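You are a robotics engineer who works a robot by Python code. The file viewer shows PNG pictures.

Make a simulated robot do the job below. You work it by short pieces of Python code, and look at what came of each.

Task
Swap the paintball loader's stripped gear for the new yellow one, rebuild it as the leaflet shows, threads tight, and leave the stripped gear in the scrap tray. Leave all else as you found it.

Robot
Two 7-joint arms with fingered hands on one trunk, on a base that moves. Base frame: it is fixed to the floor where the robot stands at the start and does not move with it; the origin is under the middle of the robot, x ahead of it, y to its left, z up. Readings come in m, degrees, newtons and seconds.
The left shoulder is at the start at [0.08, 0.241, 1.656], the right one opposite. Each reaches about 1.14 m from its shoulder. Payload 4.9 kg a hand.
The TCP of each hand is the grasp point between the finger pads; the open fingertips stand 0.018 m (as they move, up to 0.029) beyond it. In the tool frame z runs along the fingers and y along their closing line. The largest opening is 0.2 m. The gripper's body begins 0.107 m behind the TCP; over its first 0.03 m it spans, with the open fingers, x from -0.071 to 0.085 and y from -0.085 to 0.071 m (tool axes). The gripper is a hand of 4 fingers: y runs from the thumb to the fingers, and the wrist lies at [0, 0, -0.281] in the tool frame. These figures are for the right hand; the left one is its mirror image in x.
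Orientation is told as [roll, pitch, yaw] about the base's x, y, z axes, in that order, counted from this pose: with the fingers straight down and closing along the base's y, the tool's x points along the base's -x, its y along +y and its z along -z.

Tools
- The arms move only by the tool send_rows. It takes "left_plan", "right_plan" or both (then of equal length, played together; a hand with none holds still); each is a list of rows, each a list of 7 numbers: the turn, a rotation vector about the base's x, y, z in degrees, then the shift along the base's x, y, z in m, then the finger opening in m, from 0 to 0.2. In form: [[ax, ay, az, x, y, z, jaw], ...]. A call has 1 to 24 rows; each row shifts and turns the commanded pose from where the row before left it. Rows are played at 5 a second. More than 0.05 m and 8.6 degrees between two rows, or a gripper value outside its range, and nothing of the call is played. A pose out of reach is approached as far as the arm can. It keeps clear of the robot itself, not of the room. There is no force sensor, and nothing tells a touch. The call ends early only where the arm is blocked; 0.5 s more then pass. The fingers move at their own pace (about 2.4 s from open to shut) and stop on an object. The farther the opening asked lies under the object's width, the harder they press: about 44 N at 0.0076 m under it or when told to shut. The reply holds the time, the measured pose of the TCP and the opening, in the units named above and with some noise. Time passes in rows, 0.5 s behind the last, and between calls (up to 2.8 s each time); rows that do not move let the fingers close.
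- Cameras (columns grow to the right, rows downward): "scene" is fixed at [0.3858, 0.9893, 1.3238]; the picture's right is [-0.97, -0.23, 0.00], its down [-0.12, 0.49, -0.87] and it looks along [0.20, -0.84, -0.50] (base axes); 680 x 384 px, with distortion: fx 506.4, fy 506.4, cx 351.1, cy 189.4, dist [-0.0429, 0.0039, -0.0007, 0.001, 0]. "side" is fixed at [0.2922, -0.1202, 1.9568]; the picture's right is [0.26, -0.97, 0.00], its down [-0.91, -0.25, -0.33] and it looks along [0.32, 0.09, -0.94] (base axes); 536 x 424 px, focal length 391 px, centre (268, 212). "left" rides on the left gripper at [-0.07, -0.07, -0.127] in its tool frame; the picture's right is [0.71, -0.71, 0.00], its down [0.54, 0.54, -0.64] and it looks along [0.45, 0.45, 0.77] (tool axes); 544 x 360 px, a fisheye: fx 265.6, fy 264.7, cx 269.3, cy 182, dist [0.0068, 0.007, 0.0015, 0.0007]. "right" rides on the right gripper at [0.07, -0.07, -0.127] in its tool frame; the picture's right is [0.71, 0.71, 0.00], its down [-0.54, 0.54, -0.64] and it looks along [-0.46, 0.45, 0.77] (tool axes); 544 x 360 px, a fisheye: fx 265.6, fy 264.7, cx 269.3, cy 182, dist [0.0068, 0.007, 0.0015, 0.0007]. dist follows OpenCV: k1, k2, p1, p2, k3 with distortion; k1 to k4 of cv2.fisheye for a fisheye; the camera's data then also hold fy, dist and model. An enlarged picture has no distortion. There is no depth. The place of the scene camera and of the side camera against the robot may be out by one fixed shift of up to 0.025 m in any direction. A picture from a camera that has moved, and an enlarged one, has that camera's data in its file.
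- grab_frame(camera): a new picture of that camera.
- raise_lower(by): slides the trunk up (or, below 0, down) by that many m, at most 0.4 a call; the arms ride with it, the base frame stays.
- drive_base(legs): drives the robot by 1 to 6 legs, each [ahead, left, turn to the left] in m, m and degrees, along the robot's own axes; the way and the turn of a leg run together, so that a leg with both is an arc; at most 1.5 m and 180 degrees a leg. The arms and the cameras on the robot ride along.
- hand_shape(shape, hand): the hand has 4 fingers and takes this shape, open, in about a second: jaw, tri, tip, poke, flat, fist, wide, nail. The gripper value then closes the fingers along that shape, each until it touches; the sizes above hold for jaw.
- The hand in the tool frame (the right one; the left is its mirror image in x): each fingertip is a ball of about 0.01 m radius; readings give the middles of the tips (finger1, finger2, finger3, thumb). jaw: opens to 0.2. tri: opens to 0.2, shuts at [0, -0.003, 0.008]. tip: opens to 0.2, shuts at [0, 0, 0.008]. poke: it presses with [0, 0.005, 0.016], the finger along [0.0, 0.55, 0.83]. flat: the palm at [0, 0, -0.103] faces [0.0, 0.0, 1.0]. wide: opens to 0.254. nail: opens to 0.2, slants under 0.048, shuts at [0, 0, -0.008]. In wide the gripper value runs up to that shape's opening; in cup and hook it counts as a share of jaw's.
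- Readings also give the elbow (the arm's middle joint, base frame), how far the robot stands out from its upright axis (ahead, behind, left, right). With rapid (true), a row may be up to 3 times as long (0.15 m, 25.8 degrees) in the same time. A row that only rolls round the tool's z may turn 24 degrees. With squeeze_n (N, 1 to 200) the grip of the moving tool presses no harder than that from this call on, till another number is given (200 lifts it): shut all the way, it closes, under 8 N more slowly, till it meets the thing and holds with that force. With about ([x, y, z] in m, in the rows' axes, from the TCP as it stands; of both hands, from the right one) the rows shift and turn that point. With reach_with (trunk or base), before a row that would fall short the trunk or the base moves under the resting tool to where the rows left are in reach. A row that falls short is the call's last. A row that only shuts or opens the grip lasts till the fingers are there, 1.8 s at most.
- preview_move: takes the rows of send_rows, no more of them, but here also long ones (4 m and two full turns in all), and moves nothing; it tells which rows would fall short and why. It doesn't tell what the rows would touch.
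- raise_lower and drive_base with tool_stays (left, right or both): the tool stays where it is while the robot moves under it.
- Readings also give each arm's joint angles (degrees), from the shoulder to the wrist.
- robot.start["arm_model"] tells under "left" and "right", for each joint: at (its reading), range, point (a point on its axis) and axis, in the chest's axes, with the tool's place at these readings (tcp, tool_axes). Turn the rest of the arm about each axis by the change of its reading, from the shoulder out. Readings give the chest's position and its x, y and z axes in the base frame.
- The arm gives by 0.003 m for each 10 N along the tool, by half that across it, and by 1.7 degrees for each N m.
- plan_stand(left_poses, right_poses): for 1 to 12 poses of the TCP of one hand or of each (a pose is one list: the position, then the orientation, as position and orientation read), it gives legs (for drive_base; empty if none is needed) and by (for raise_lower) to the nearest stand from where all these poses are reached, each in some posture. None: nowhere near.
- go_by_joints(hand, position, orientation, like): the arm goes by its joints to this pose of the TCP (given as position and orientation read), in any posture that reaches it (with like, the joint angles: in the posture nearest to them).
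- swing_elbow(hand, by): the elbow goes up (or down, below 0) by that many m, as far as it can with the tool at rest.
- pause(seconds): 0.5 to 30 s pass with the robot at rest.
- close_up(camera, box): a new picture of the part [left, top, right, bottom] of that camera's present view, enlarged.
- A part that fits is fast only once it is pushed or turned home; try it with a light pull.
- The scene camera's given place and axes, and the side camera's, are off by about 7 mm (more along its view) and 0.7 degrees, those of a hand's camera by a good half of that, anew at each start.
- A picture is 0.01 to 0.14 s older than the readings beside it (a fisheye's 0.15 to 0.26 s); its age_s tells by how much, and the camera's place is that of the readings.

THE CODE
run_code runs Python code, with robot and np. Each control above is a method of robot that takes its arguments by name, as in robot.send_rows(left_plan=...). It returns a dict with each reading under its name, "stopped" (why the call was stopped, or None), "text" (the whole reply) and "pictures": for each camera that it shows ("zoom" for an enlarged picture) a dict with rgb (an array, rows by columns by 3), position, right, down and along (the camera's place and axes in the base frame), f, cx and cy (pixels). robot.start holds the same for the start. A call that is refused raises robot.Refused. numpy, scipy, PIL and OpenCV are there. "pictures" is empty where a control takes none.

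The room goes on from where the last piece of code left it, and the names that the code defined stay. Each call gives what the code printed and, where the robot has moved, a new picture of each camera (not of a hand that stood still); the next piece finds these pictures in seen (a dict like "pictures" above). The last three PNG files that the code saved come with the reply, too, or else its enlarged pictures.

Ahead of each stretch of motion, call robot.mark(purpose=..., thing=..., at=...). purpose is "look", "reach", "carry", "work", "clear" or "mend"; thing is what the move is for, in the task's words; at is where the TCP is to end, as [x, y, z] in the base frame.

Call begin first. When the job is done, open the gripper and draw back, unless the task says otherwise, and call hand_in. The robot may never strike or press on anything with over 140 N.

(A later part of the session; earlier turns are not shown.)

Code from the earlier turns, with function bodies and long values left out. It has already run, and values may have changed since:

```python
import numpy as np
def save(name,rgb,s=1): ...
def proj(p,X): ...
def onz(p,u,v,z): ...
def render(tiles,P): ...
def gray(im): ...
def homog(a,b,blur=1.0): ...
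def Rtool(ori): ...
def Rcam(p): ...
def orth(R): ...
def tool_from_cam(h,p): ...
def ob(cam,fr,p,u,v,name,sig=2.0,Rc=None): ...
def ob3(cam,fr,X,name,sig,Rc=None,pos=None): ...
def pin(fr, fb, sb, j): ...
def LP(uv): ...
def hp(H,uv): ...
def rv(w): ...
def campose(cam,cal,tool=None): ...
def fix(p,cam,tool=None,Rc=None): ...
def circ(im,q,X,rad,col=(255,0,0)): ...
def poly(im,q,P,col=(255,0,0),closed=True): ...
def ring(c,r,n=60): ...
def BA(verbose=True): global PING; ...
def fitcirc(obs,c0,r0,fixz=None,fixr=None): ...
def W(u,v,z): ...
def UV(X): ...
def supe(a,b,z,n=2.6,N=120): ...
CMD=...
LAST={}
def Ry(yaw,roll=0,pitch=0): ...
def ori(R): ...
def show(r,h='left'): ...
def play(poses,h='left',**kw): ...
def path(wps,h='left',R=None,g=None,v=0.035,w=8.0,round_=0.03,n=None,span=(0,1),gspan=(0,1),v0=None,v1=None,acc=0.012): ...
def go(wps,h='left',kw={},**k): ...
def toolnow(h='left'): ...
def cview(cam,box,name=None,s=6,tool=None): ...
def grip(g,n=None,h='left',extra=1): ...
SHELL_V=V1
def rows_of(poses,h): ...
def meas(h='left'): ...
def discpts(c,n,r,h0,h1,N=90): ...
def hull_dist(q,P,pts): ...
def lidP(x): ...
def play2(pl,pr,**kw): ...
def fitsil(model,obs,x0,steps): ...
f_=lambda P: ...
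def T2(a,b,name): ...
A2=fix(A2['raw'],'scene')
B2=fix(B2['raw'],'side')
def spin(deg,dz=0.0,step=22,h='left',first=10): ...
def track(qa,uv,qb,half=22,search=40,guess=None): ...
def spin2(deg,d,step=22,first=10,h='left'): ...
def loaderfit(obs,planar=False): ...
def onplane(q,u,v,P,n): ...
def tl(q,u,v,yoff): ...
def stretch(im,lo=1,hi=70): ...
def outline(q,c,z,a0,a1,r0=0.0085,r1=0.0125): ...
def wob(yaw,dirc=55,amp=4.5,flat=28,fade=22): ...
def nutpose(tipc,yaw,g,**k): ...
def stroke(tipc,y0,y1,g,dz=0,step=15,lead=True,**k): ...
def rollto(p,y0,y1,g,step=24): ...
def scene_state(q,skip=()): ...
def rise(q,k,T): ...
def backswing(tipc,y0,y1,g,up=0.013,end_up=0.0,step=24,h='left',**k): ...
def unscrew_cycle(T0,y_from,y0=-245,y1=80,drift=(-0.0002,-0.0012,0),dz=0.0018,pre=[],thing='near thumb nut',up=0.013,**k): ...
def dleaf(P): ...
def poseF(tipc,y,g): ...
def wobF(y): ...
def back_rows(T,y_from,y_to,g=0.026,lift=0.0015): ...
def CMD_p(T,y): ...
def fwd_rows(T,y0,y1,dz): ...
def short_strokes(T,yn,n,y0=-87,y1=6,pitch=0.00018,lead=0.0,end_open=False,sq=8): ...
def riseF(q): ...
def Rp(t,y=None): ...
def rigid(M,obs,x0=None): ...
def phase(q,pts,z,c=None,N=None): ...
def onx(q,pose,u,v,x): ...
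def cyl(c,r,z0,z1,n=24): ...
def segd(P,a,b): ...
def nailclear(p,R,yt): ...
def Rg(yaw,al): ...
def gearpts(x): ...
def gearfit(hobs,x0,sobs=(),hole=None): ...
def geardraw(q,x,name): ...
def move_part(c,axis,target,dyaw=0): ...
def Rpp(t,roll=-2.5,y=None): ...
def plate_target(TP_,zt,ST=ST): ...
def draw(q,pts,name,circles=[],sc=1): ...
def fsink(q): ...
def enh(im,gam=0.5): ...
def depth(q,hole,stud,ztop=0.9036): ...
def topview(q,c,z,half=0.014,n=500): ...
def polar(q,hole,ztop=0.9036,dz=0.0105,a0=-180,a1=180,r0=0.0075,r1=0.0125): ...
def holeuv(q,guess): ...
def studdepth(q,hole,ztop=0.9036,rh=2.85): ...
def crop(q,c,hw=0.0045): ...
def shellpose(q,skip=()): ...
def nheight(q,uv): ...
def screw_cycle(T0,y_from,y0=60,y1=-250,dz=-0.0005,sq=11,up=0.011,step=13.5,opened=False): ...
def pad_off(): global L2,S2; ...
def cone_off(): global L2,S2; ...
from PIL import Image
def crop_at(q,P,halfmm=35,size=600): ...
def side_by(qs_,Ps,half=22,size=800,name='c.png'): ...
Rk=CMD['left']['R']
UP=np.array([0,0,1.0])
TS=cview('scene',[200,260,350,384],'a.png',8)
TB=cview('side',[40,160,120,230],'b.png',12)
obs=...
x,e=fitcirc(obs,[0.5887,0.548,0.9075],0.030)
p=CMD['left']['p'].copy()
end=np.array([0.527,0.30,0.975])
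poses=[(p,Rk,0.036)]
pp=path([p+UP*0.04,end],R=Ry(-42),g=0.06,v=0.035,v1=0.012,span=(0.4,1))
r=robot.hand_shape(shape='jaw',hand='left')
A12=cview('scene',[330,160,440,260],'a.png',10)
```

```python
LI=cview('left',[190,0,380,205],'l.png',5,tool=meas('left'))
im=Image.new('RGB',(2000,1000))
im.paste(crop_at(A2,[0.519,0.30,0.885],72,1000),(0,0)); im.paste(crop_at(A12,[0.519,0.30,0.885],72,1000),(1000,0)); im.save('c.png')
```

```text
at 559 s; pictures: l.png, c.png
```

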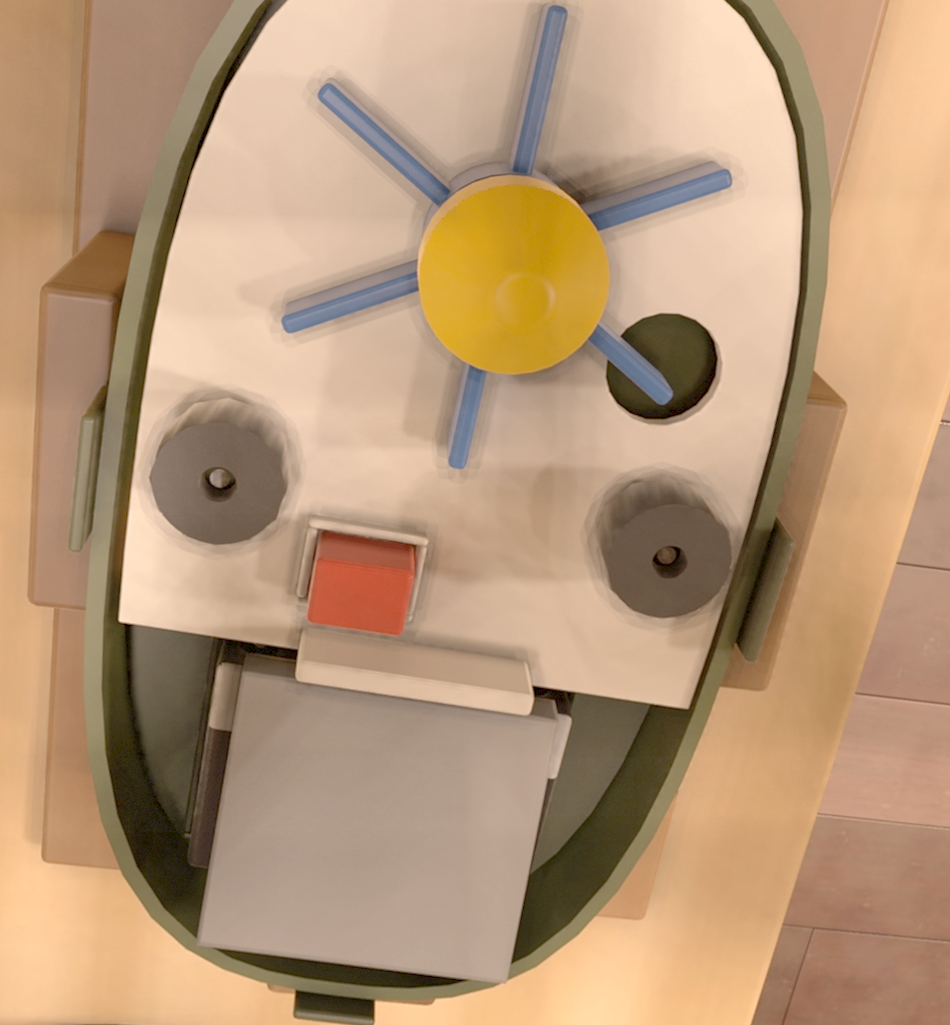

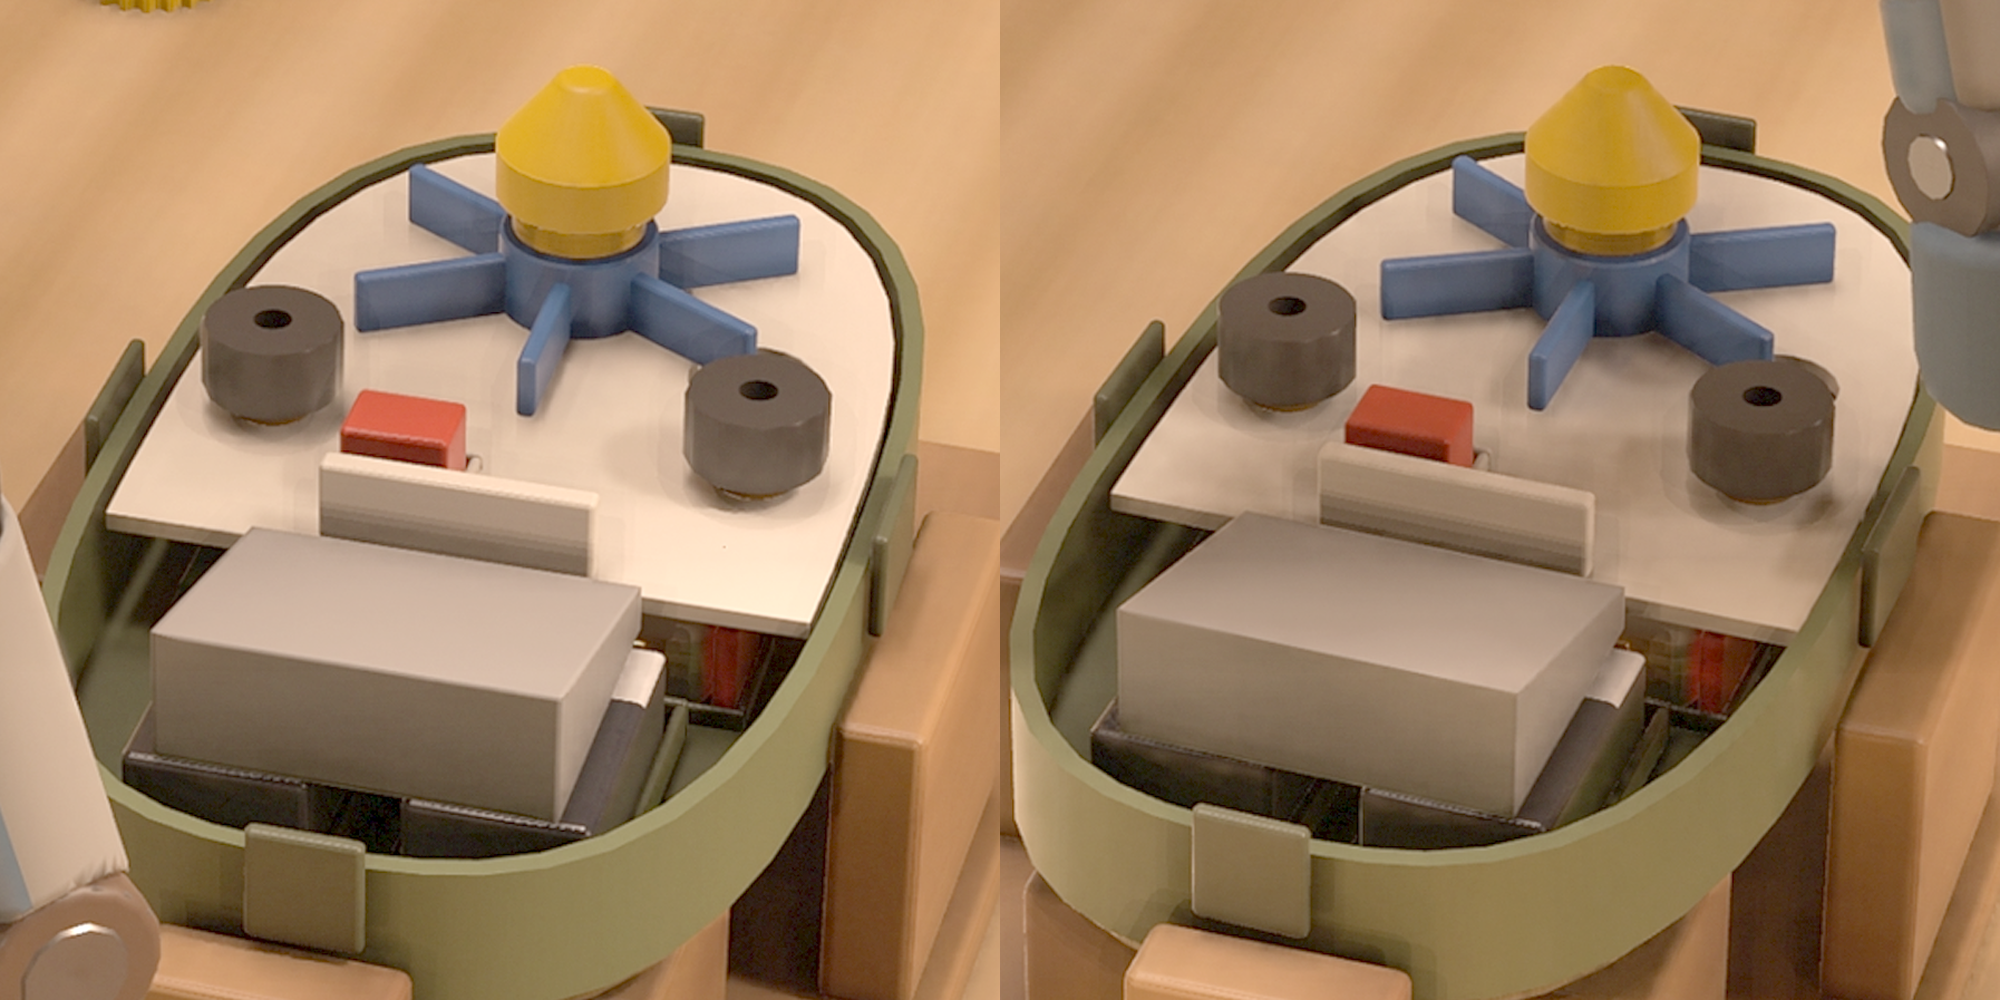

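```python
G=np.array([0.5897,0.5448,0.9062])
robot.mark(purpose='reach',thing='top shell',at=G.tolist())
pp=path([[0.5897,0.5448,0.968],G],R=Ry(-49.9),g=0.078,v=0.04,v0=0.012,v1=0.005,round_=0.035,span=(0,0.6),gspan=(0,0.5))
print(len(pp))
r=play(pp)
print(r['left_fingertips'])
LG=cview('left',[170,40,370,240],'l.png',5,tool=meas('left'))
A13=cview('scene',[325,160,440,270],'a.png',10)
B13=cview('side',[100,195,210,280],'b.png',12)
```

```text
10
t 562.2 stop None pos [0.5883, 0.5463, 0.904] ori [-0.3, 0.0, -49.8] open 0.0766 | cmd [0.5897 0.5448 0.9062] [  0.    0.  -49.9] d(mm) [-1.4  1.5 -2.2]
[[-0.0481, 0.0, 0.0088], [0.0005, 0.0488, 0.0075], [0.0487, -0.0001, 0.0082], [0.0001, -0.0482, 0.0083]]
at 562 s; pictures: scene, left, side, l.png, a.png, b.png
```

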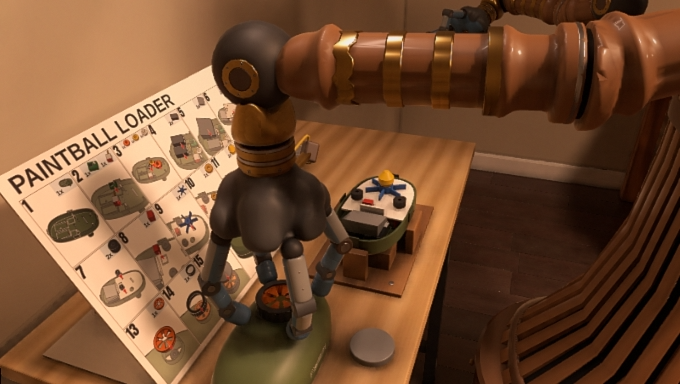

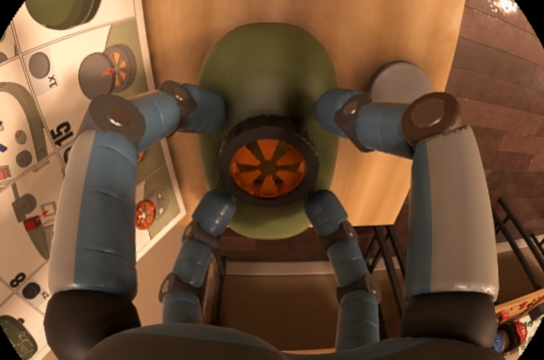

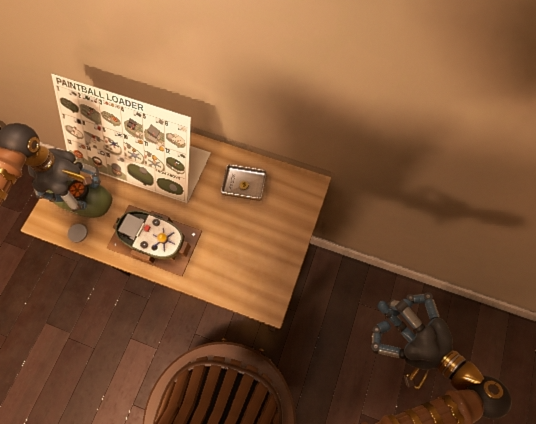

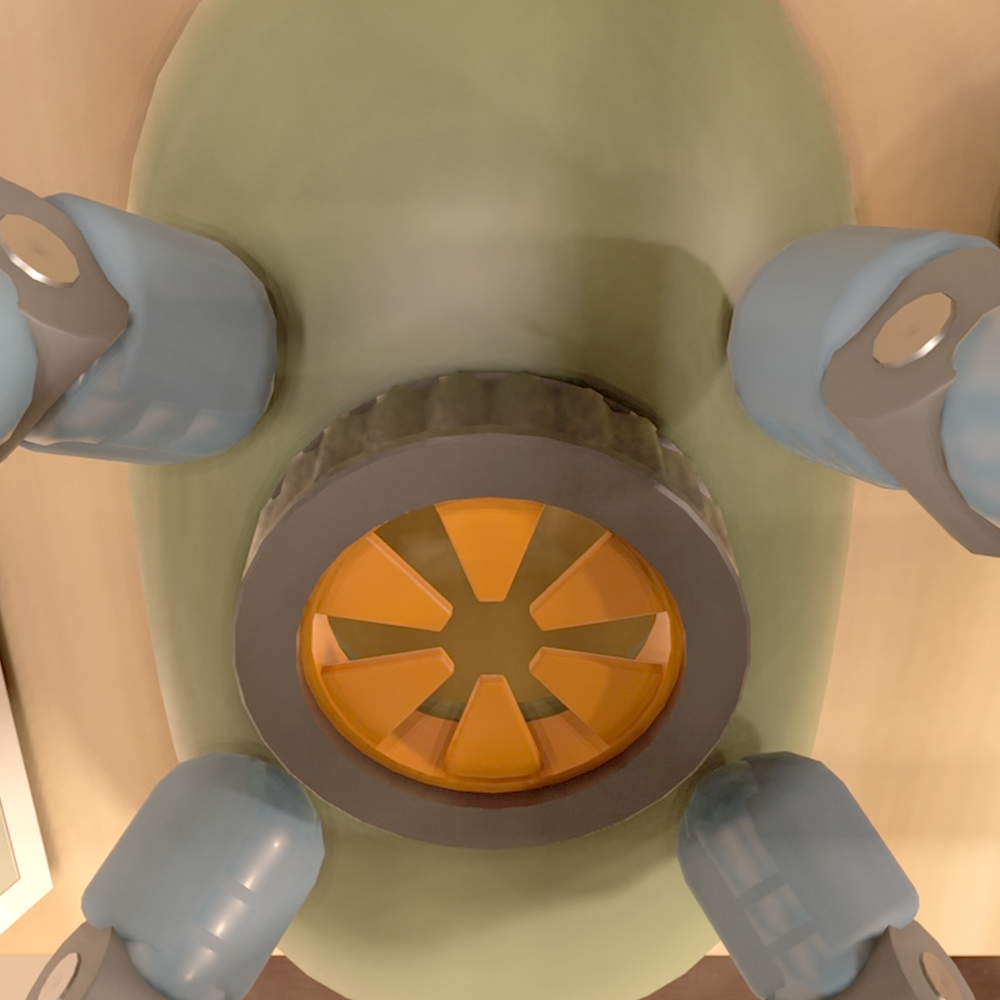

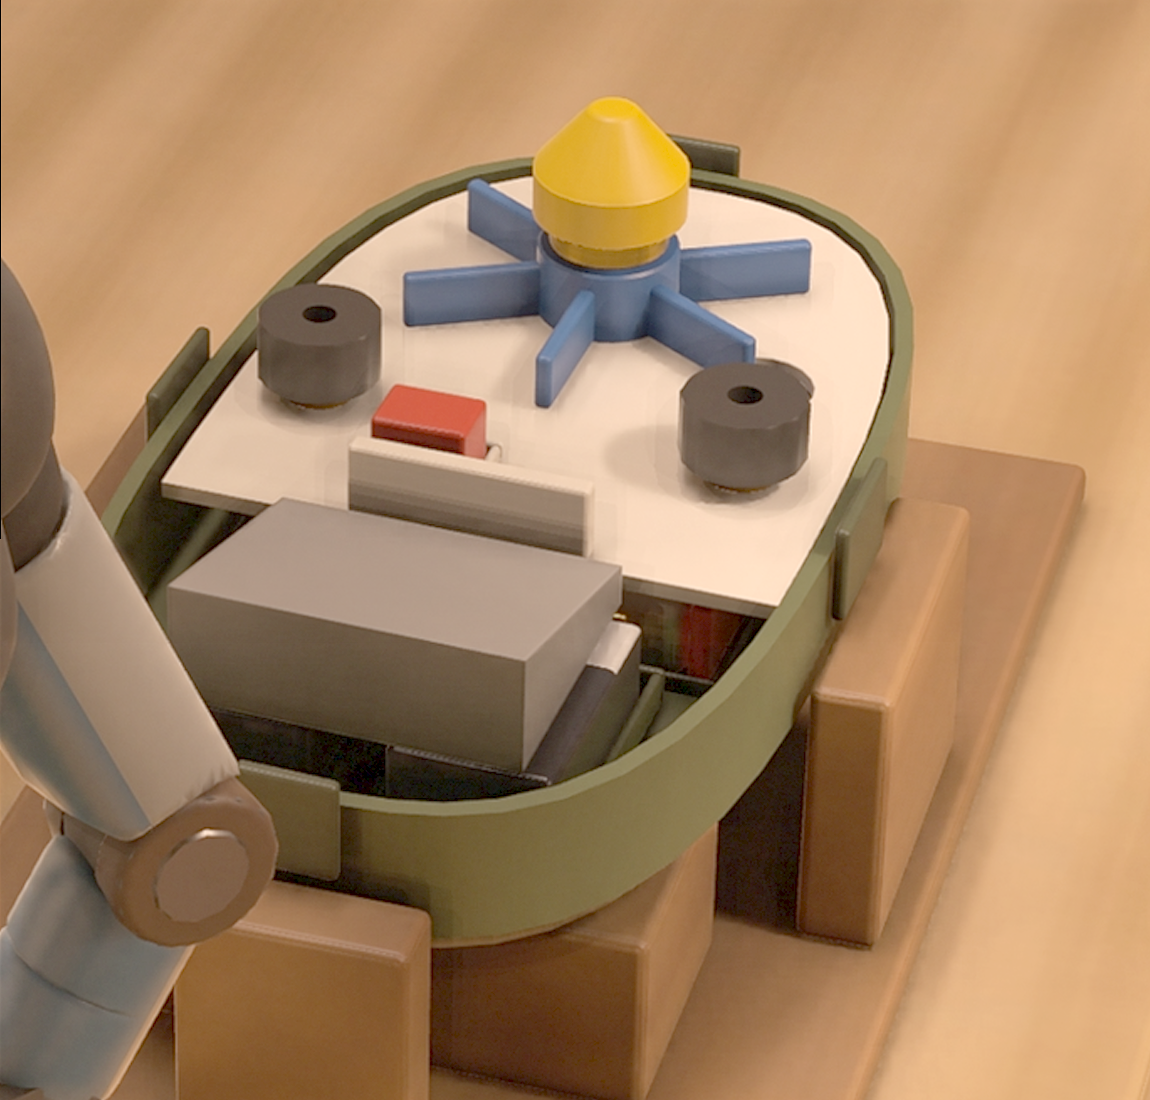

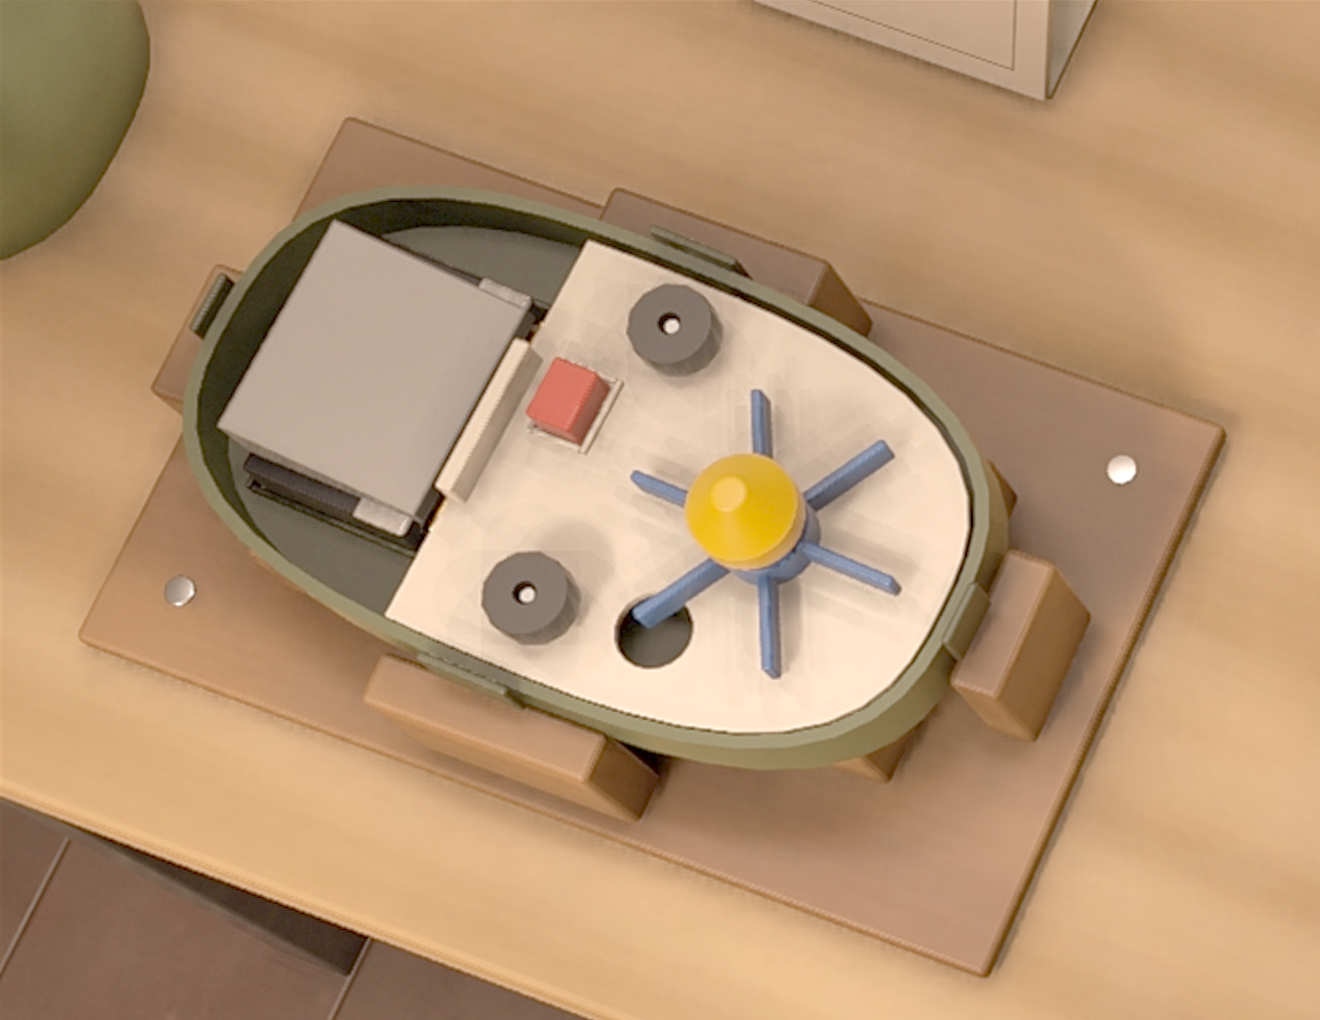

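```python
r=grip(0.0,14,extra=0)
LG2=cview('left',[150,0,390,260],'l.png',4,tool=meas('left'))
TG=meas('left'); print(TG)
save('a.png',enh(B2['rgb']))
print(SHELL_V['position'],SHELL_V['f'],SHELL_V['cx'],SHELL_V['cy'],SHELL_V['along'])
```

```text
t 563.6 stop None pos [0.5896, 0.5484, 0.9023] ori [-0.3, 0.0, -49.8] open 0.0527 | cmd [0.5897 0.5448 0.9062] [  0.    0.  -49.9] d(mm) [-0.1  3.6 -3.9]
[[-0.0362, -0.0002, 0.0082], [-0.0001, 0.0376, 0.008], [0.0342, 0.0001, 0.0084], [0.0001, -0.0355, 0.008]]
(array([0.5896, 0.5484, 0.9023]), array([[-0.6455,  0.7638, -0.004 ],
       [ 0.7638,  0.6454, -0.0034],
       [-0.    , -0.0052, -1.    ]]))
[0.5088 0.1785 1.0965] 1062.4 500.0 500.0 [ 0.0187  0.4653 -0.885 ]
at 564 s; pictures: scene, left, side, l.png, a.png
```

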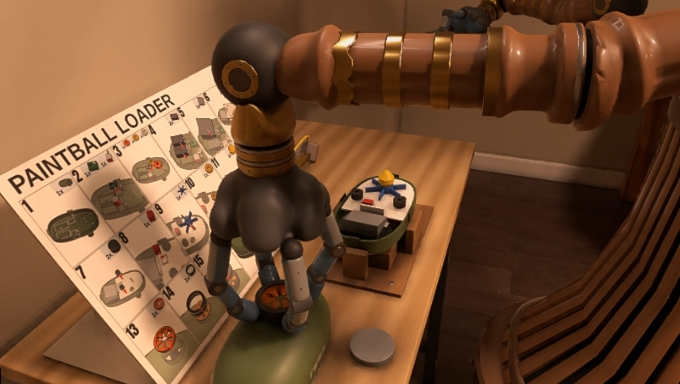

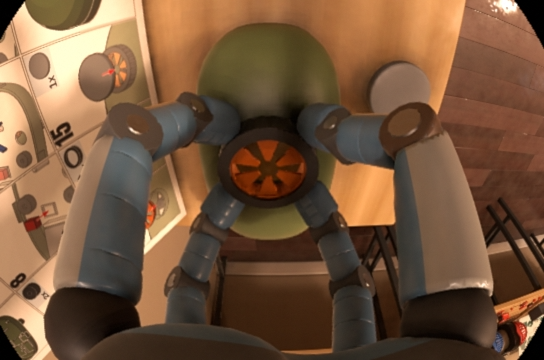

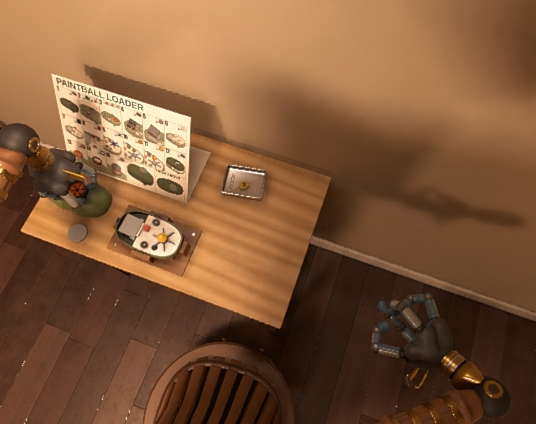

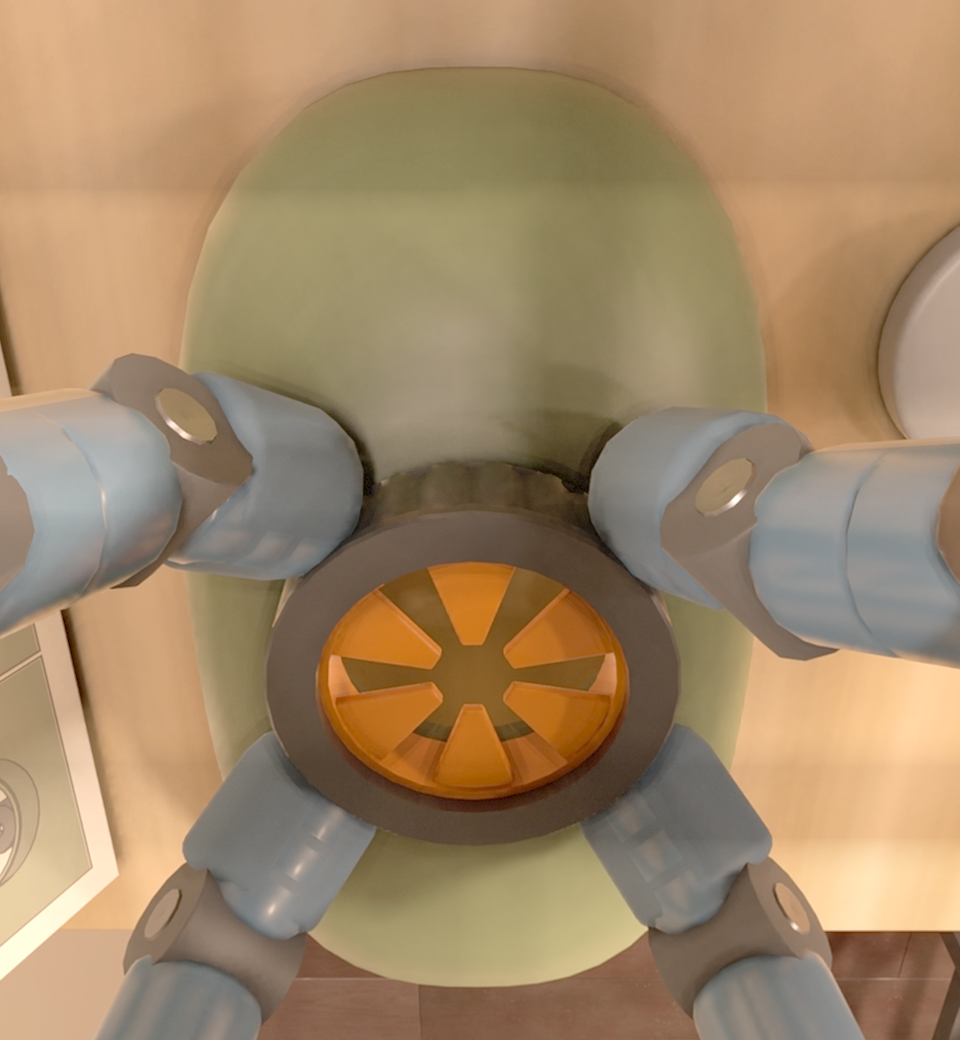

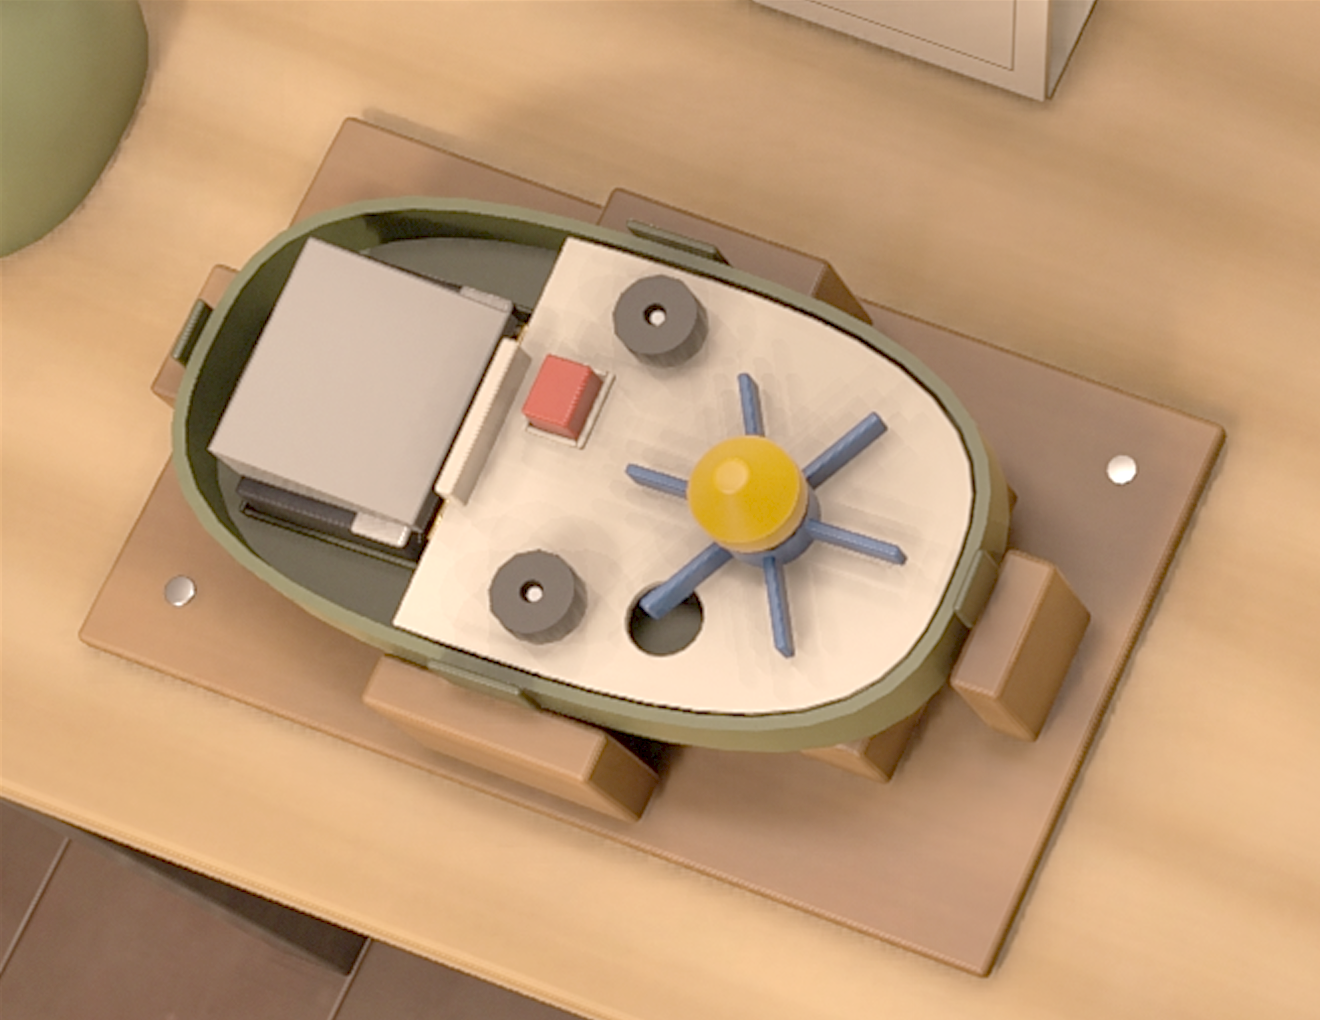

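```python
import cv2
def ortho(q,c,half,z,res=0.0002,yaw=0):
    n=[int(2*half[0]/res),int(2*half[1]/res)]
    a=(np.arange(n[0])-n[0]/2)*res; b=(np.arange(n[1])-n[1]/2)*res
    Aa,Bb=np.meshgrid(a,-b); cy,sy=np.cos(np.radians(yaw)),np.sin(np.radians(yaw))
    P=np.stack([c[0]+cy*Aa-sy*Bb,c[1]+sy*Aa+cy*Bb,np.full_like(Aa,z)],-1).reshape(-1,3)
    uv=proj(q,P).reshape(n[1],n[0],2).astype(np.float32)
    return cv2.remap(enh(q['rgb']),uv[...,0],uv[...,1],cv2.INTER_CUBIC)
tabsN={'rear':[(229,277),(198,334)],'front':[(981,587),(950,646)],'far':[(652,229),(738,266)],'near':[(419,657),(506,693)]}
tabs0={'rear':[(206,301),(177,359)],'front':[(989,553),(960,612)],'far':[(628,222),(716,252)],'near':[(430,665),(520,695)]}
def tabpose(q,T):
    C={k:np.mean([onz(q,*u,0.895) for u in v],0) for k,v in T.items()}
    ax=C['rear']-C['front']; ay=C['far']-C['near']
    print({k:np.round(v[:2],4).tolist() for k,v in C.items()},'len',np.linalg.norm(ax).round(4),np.linalg.norm(ay).round(4),'yaw',np.degrees(np.arctan2(-ax[0],ax[1])).round(2),np.degrees(np.arctan2(ay[1],ay[0])).round(2),'c',((C['rear']+C['front'])/2).round(4),((C['far']+C['near'])/2).round(4))
    return C
CN=tabpose(B13,tabsN); C0_=tabpose(B2,tabs0)
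o1=ortho(B13,[0.5185,0.290],[0.075,0.115],0.8935,yaw=-7.5); o2=ortho(B2,[0.5185,0.290],[0.075,0.115],0.8935,yaw=-3)
for o in (o1,o2):
    cv2.line(o,(o.shape[1]//2,0),(o.shape[1]//2,o.shape[0]),(255,0,255),1); cv2.line(o,(0,o.shape[0]//2),(o.shape[1],o.shape[0]//2),(255,0,255),1)
Image.fromarray(np.hstack([o1,o2])).save('c.png')
```

```text
{'rear': [0.5323, 0.3956], 'front': [0.506, 0.1943], 'far': [0.5763, 0.2884], 'near': [0.462, 0.3039]} len 0.2031 0.1153 yaw -7.45 -7.72 c [0.5191 0.295  0.895 ] [0.5192 0.2961 0.895 ]
{'rear': [0.5251, 0.3984], 'front': [0.5144, 0.195], 'far': [0.5774, 0.2947], 'near': [0.4616, 0.3006]} len 0.2037 0.1159 yaw -3.03 -2.9 c [0.5197 0.2967 0.895 ] [0.5195 0.2976 0.895 ]
at 564 s; pictures: c.png
```

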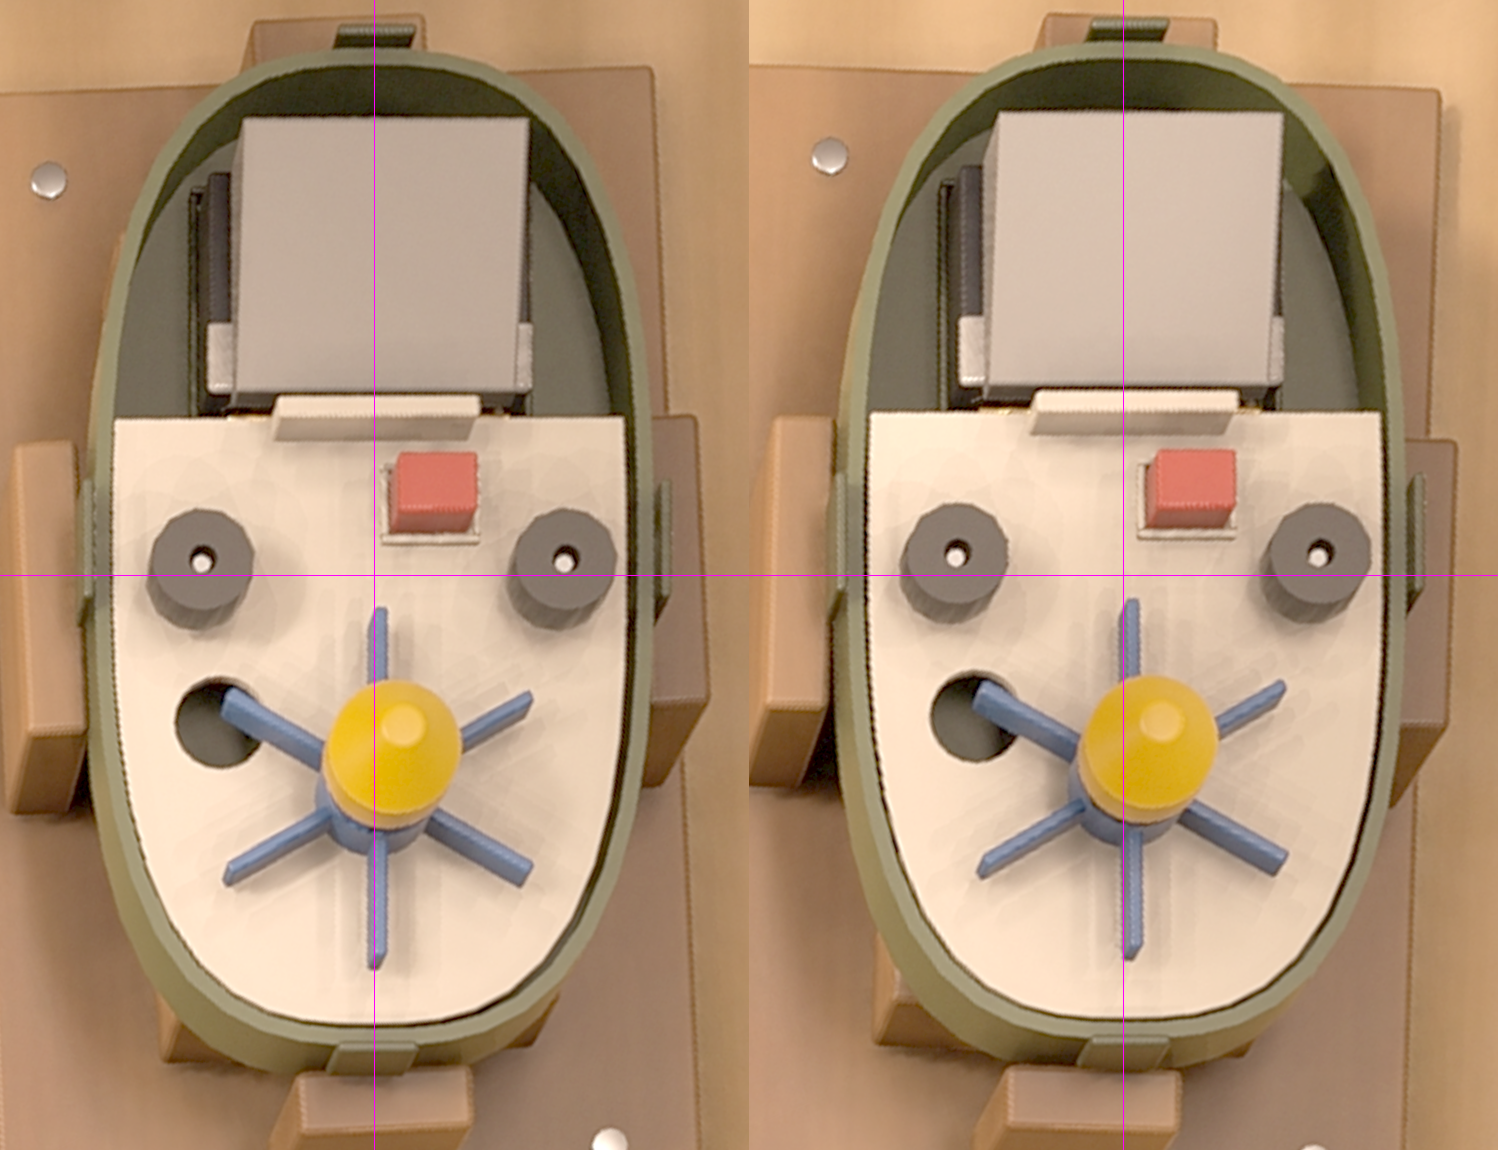

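```python
def greenness(q):
    im=q['rgb'].astype(float)+1; im=cv2.GaussianBlur(im,(0,0),1.0)
    return im[...,1]/im[...,0]
def sil_rows(q,rows,xc,thr=None):
    g=greenness(q); out=[]
    for y in rows:
        row=g[y-1:y+2].mean(0); inside=np.median(row[xc-30:xc+30]); res=[]
        for sgn in(-1,1):
            x=xc
            t=thr if thr else inside-0.13
            while 5<x<len(row)-6 and row[x]>t: x+=sgn
            xs=np.arange(x-6,x+7); d=np.abs(np.gradient(row)[xs]); k=np.argmax(d); w=d[max(k-2,0):k+3]; res.append(float((xs[max(k-2,0):k+3]*w).sum()/w.sum()))
        out.append((y,*res))
    return out
im=np.hstack([np.clip((greenness(LG2)[:1000]-0.5)*500,0,255),np.clip((greenness(SHELL_V)-0.5)*500,0,255)]).astype(np.uint8); Image.fromarray(im).save('c.png')
for qq_,z in((LG2,0.8215),(SHELL_V,0.8915)):
    print('cam',qq_['position'])
    for y,a,b in sil_rows(qq_,[80,90,105,125,150,180,220,260,300,340,950,965,975],470):
        Pa,Pb=onz(qq_,a,y,z),onz(qq_,b,y,z); print(y,round(a,1),round(b,1),round((a+b)/2,1),np.round((Pa+Pb)[:2]/2,4),round(np.linalg.norm(Pa-Pb),4))
```

```text
cam [0.5825 0.454  1.0235]
Traceback (most recent call last):
  File "code248", line 18, in <module>
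    for y,a,b in sil_rows(qq_,[80,90,105,125,150,180,220,260,300,340,950,965,975],470):
                 ~~~~~~~~^^^^^^^^^^^^^^^^^^^^^^^^^^^^^^^^^^^^^^^^^^^^^^^^^^^^^^^^^^^^^
  File "code248", line 12, in sil_rows
    xs=np.arange(x-6,x+7); d=np.abs(np.gradient(row)[xs]); k=np.argmax(d); w=d[max(k-2,0):k+3]; res.append(float((xs[max(k-2,0):k+3]*w).sum()/w.sum()))
                                    ~~~~~~~~~~~~~~~~^^^^
IndexError: index 960 is out of bounds for axis 0 with size 960
at 564 s; pictures: c.png
```

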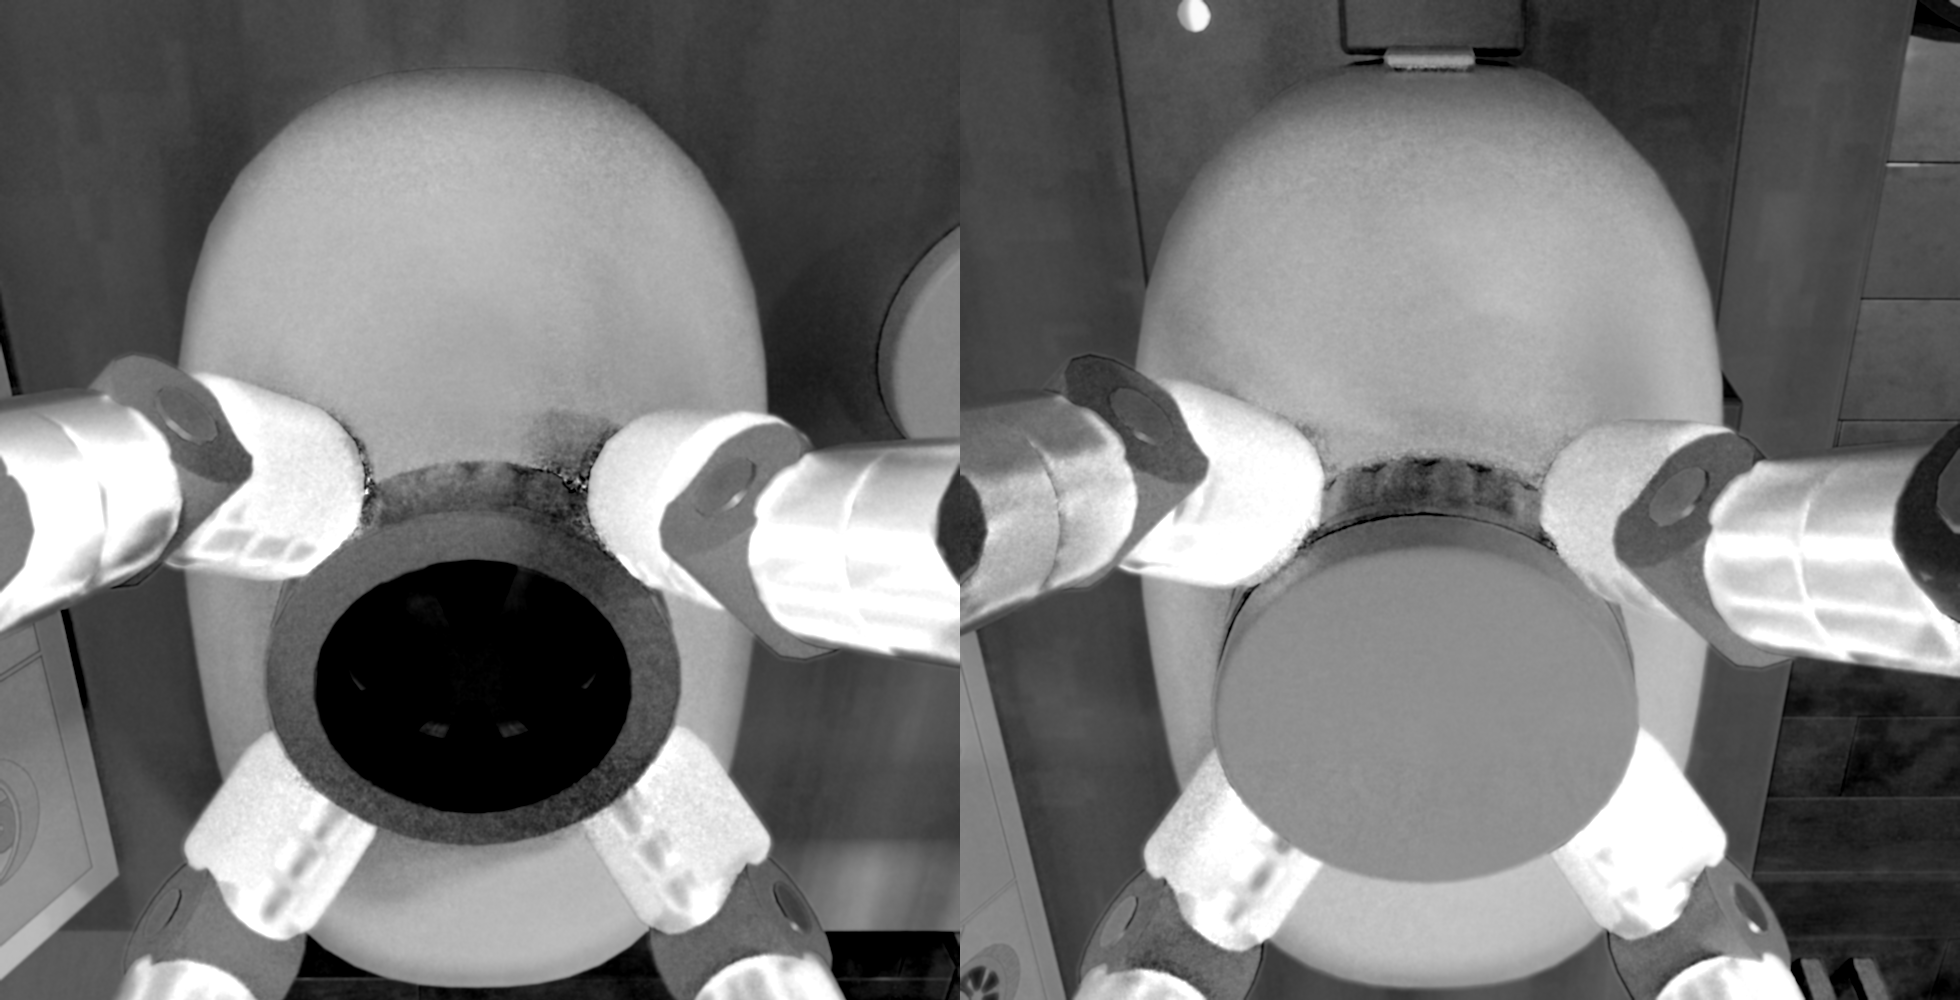

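```python
def sil_rows(q,rows,xc,t=0.70):
    g=greenness(q); out=[]
    for y in rows:
        row=g[y-1:y+2].mean(0); res=[]
        for sgn in(-1,1):
            x=xc
            while 8<x<len(row)-9 and row[x]>t: x+=sgn
            res.append(x-sgn*(t-row[x])/(row[x-sgn]-row[x]))
        out.append((y,*res))
    return out
AX={}
for nm,qq_,z in(('now',LG2,0.8215),('seated',SHELL_V,0.8915)):
    print('cam',qq_['position']); M=[]
    for y,a,b in sil_rows(qq_,[90,105,125,150,180,220,260,300,340,945,955,965,975],470):
        zz=z+(0.01 if y<200 else 0.03 if y<500 else 0.055)
        Pa,Pb=onz(qq_,a,y,zz),onz(qq_,b,y,zz); print(y,round(a,1),round(b,1),round((a+b)/2,1),np.round((Pa+Pb)[:2]/2,4),round(np.linalg.norm(Pa-Pb),4)); M.append((Pa+Pb)/2)
    M=np.array(M); k=np.polyfit(M[:,1],M[:,0],1); AX[nm]=k; print('yaw',-np.degrees(np.arctan(k[0])))
print('spokes',[np.round(onz(LG2,*u,0.897),4) for u in [(473,645),(474,705),(441,650),(505,650),(441,695),(505,693),(473,566),(474,786)]])
print('front tab seated',onz(SHELL_V,470,62,0.895))
far=[onz(LI,*u,0.895) for u in [(90,412),(75,549)]]; near=[onz(LI,*u,0.895) for u in [(789,538),(751,658)]]; rear=[onz(LI,*u,0.895) for u in [(295,1017),(373,1023)]]
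print(np.round(far,4),np.round(near,4),np.round(rear,4))
fa,ne,re=[np.mean(x,0) for x in(far,near,rear)]; print('c',(fa+ne)/2,'yaw',np.degrees(np.arctan2(*(fa-ne)[[1,0]])),'rear',re,np.degrees(np.arctan2(-(re-(fa+ne)/2)[0],(re-(fa+ne)/2)[1])),np.linalg.norm(fa-ne))
print('cone',onz(LI,524,298,0.9265))
```

```text
cam [0.5825 0.454  1.0235]
90 342.4 578.4 460.4 [0.5865 0.4761] 0.0398
105 314.9 621.2 468.0 [0.5855 0.4785] 0.052
125 287.6 654.0 470.8 [0.5853 0.4818] 0.0627
150 262.4 678.8 470.6 [0.5856 0.4859] 0.0721
180 235.7 704.1 469.9 [0.5862 0.4909] 0.0821
220 213.4 728.2 470.8 [0.5862 0.4932] 0.0823
260 199.0 742.0 470.5 [0.5868 0.4996] 0.0884
300 187.9 754.3 471.1 [0.5873 0.5063] 0.0939
340 182.3 760.9 471.6 [0.5878 0.5132] 0.0977
945 322.0 630.7 476.3 [0.5972 0.6316] 0.0623
955 337.8 614.9 476.3 [0.5974 0.6345] 0.0563
965 354.7 598.1 476.4 [0.5977 0.6375] 0.0498
975 380.7 572.2 476.4 [0.598  0.6405] 0.0394
yaw -4.42037316638835
cam [0.5088 0.1785 1.0965]
90 468.4 473.5 471.0 [0.5119 0.201 ] 0.0009
105 349.4 584.1 466.8 [0.5128 0.2033] 0.0407
125 292.9 644.0 468.4 [0.5127 0.2067] 0.0614
150 263.4 673.0 468.2 [0.5131 0.2108] 0.0723
180 238.7 699.0 468.9 [0.5134 0.216 ] 0.0823
220 216.9 723.5 470.2 [0.5133 0.2185] 0.0827
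260 200.4 738.2 469.3 [0.514  0.2251] 0.0894
300 185.6 750.3 468.0 [0.5148 0.2319] 0.0955
340 179.3 756.8 468.0 [0.5154 0.2389] 0.0995
945 314.8 628.4 471.6 [0.5255 0.3593] 0.0641
955 329.4 613.0 471.2 [0.5259 0.3622] 0.0583
965 345.9 596.8 471.3 [0.5261 0.3652] 0.0519
975 370.3 572.7 471.5 [0.5264 0.3683] 0.0422
yaw -4.8632239259384145
spokes [array([0.5903, 0.5435, 0.897 ]), array([0.5911, 0.5545, 0.897 ]), array([0.595, 0.544, 0.897]), array([0.5857, 0.5448, 0.897 ]), array([0.5958, 0.5522, 0.897 ]), array([0.5863, 0.5526, 0.897 ]), array([0.5891, 0.5302, 0.897 ]), array([0.5924, 0.5704, 0.897 ])]
front tab seated [0.5117 0.1971 0.895 ]
[[0.5747 0.2774 0.895 ]
 [0.5778 0.3009 0.895 ]] [[0.461  0.2927 0.895 ]
 [0.4638 0.3156 0.895 ]] [[0.5399 0.3973 0.895 ]
 [0.525  0.3985 0.895 ]]
c [0.5194 0.2967 0.895 ] yaw -7.523255959844698 rear [0.5325 0.3979 0.895 ] -7.381084991723526 0.11486126833639625
cone [0.5127 0.2478 0.9265]
at 564 s; pictures: none, as the robot has not moved
```

```python
fe=onz(LG2,470,68,0.8215); fs_=onz(SHELL_V,410,62,0.8915)
print('front edge now',fe,fe-TG[0],'seated',fs_, fs_-np.array([0.5163,0.2737,0.9748]))
H=np.array([0.5161,0.2694,0.9835]); Rs=Ry(-52.7)
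robot.mark(purpose='carry',thing='top shell',at=[0.5161,0.2694,0.974])
p=CMD['left']['p'].copy()
pp=path([[p[0]-0.003,p[1],1.033],[H[0],H[1],1.035],H],R=Rs,v=0.035,v0=0.006,v1=0.004,round_=0.035,span=(0.25,0.75),acc=0.008)
print(len(pp))
r=play(pp)
print(r['left_fingertips'])
LH=cview('left',[150,0,390,260],'l.png',4,tool=meas('left'))
AH=cview('scene',[325,140,440,270],'a.png',9)
BH=cview('side',[100,195,210,280],'b.png',12)
```

```text
front edge now [0.5847 0.4738 0.8215] [-0.0049 -0.0746 -0.0808] seated [0.5225 0.1966 0.8915] [ 0.0062 -0.0771 -0.0833]
16
t 567.8 stop None pos [0.5161, 0.2725, 0.9804] ori [-0.3, 0.0, -52.5] open 0.0526 | cmd [0.5161 0.2694 0.9835] [  0.    0.  -52.7] d(mm) [ 0.   3.1 -3.1]
[[-0.0359, 0.0005, 0.0071], [0.0004, 0.0354, 0.0071], [0.033, -0.0007, 0.0069], [-0.0004, -0.0328, 0.0079]]
at 568 s; pictures: scene, left, side, l.png, a.png, b.png
```

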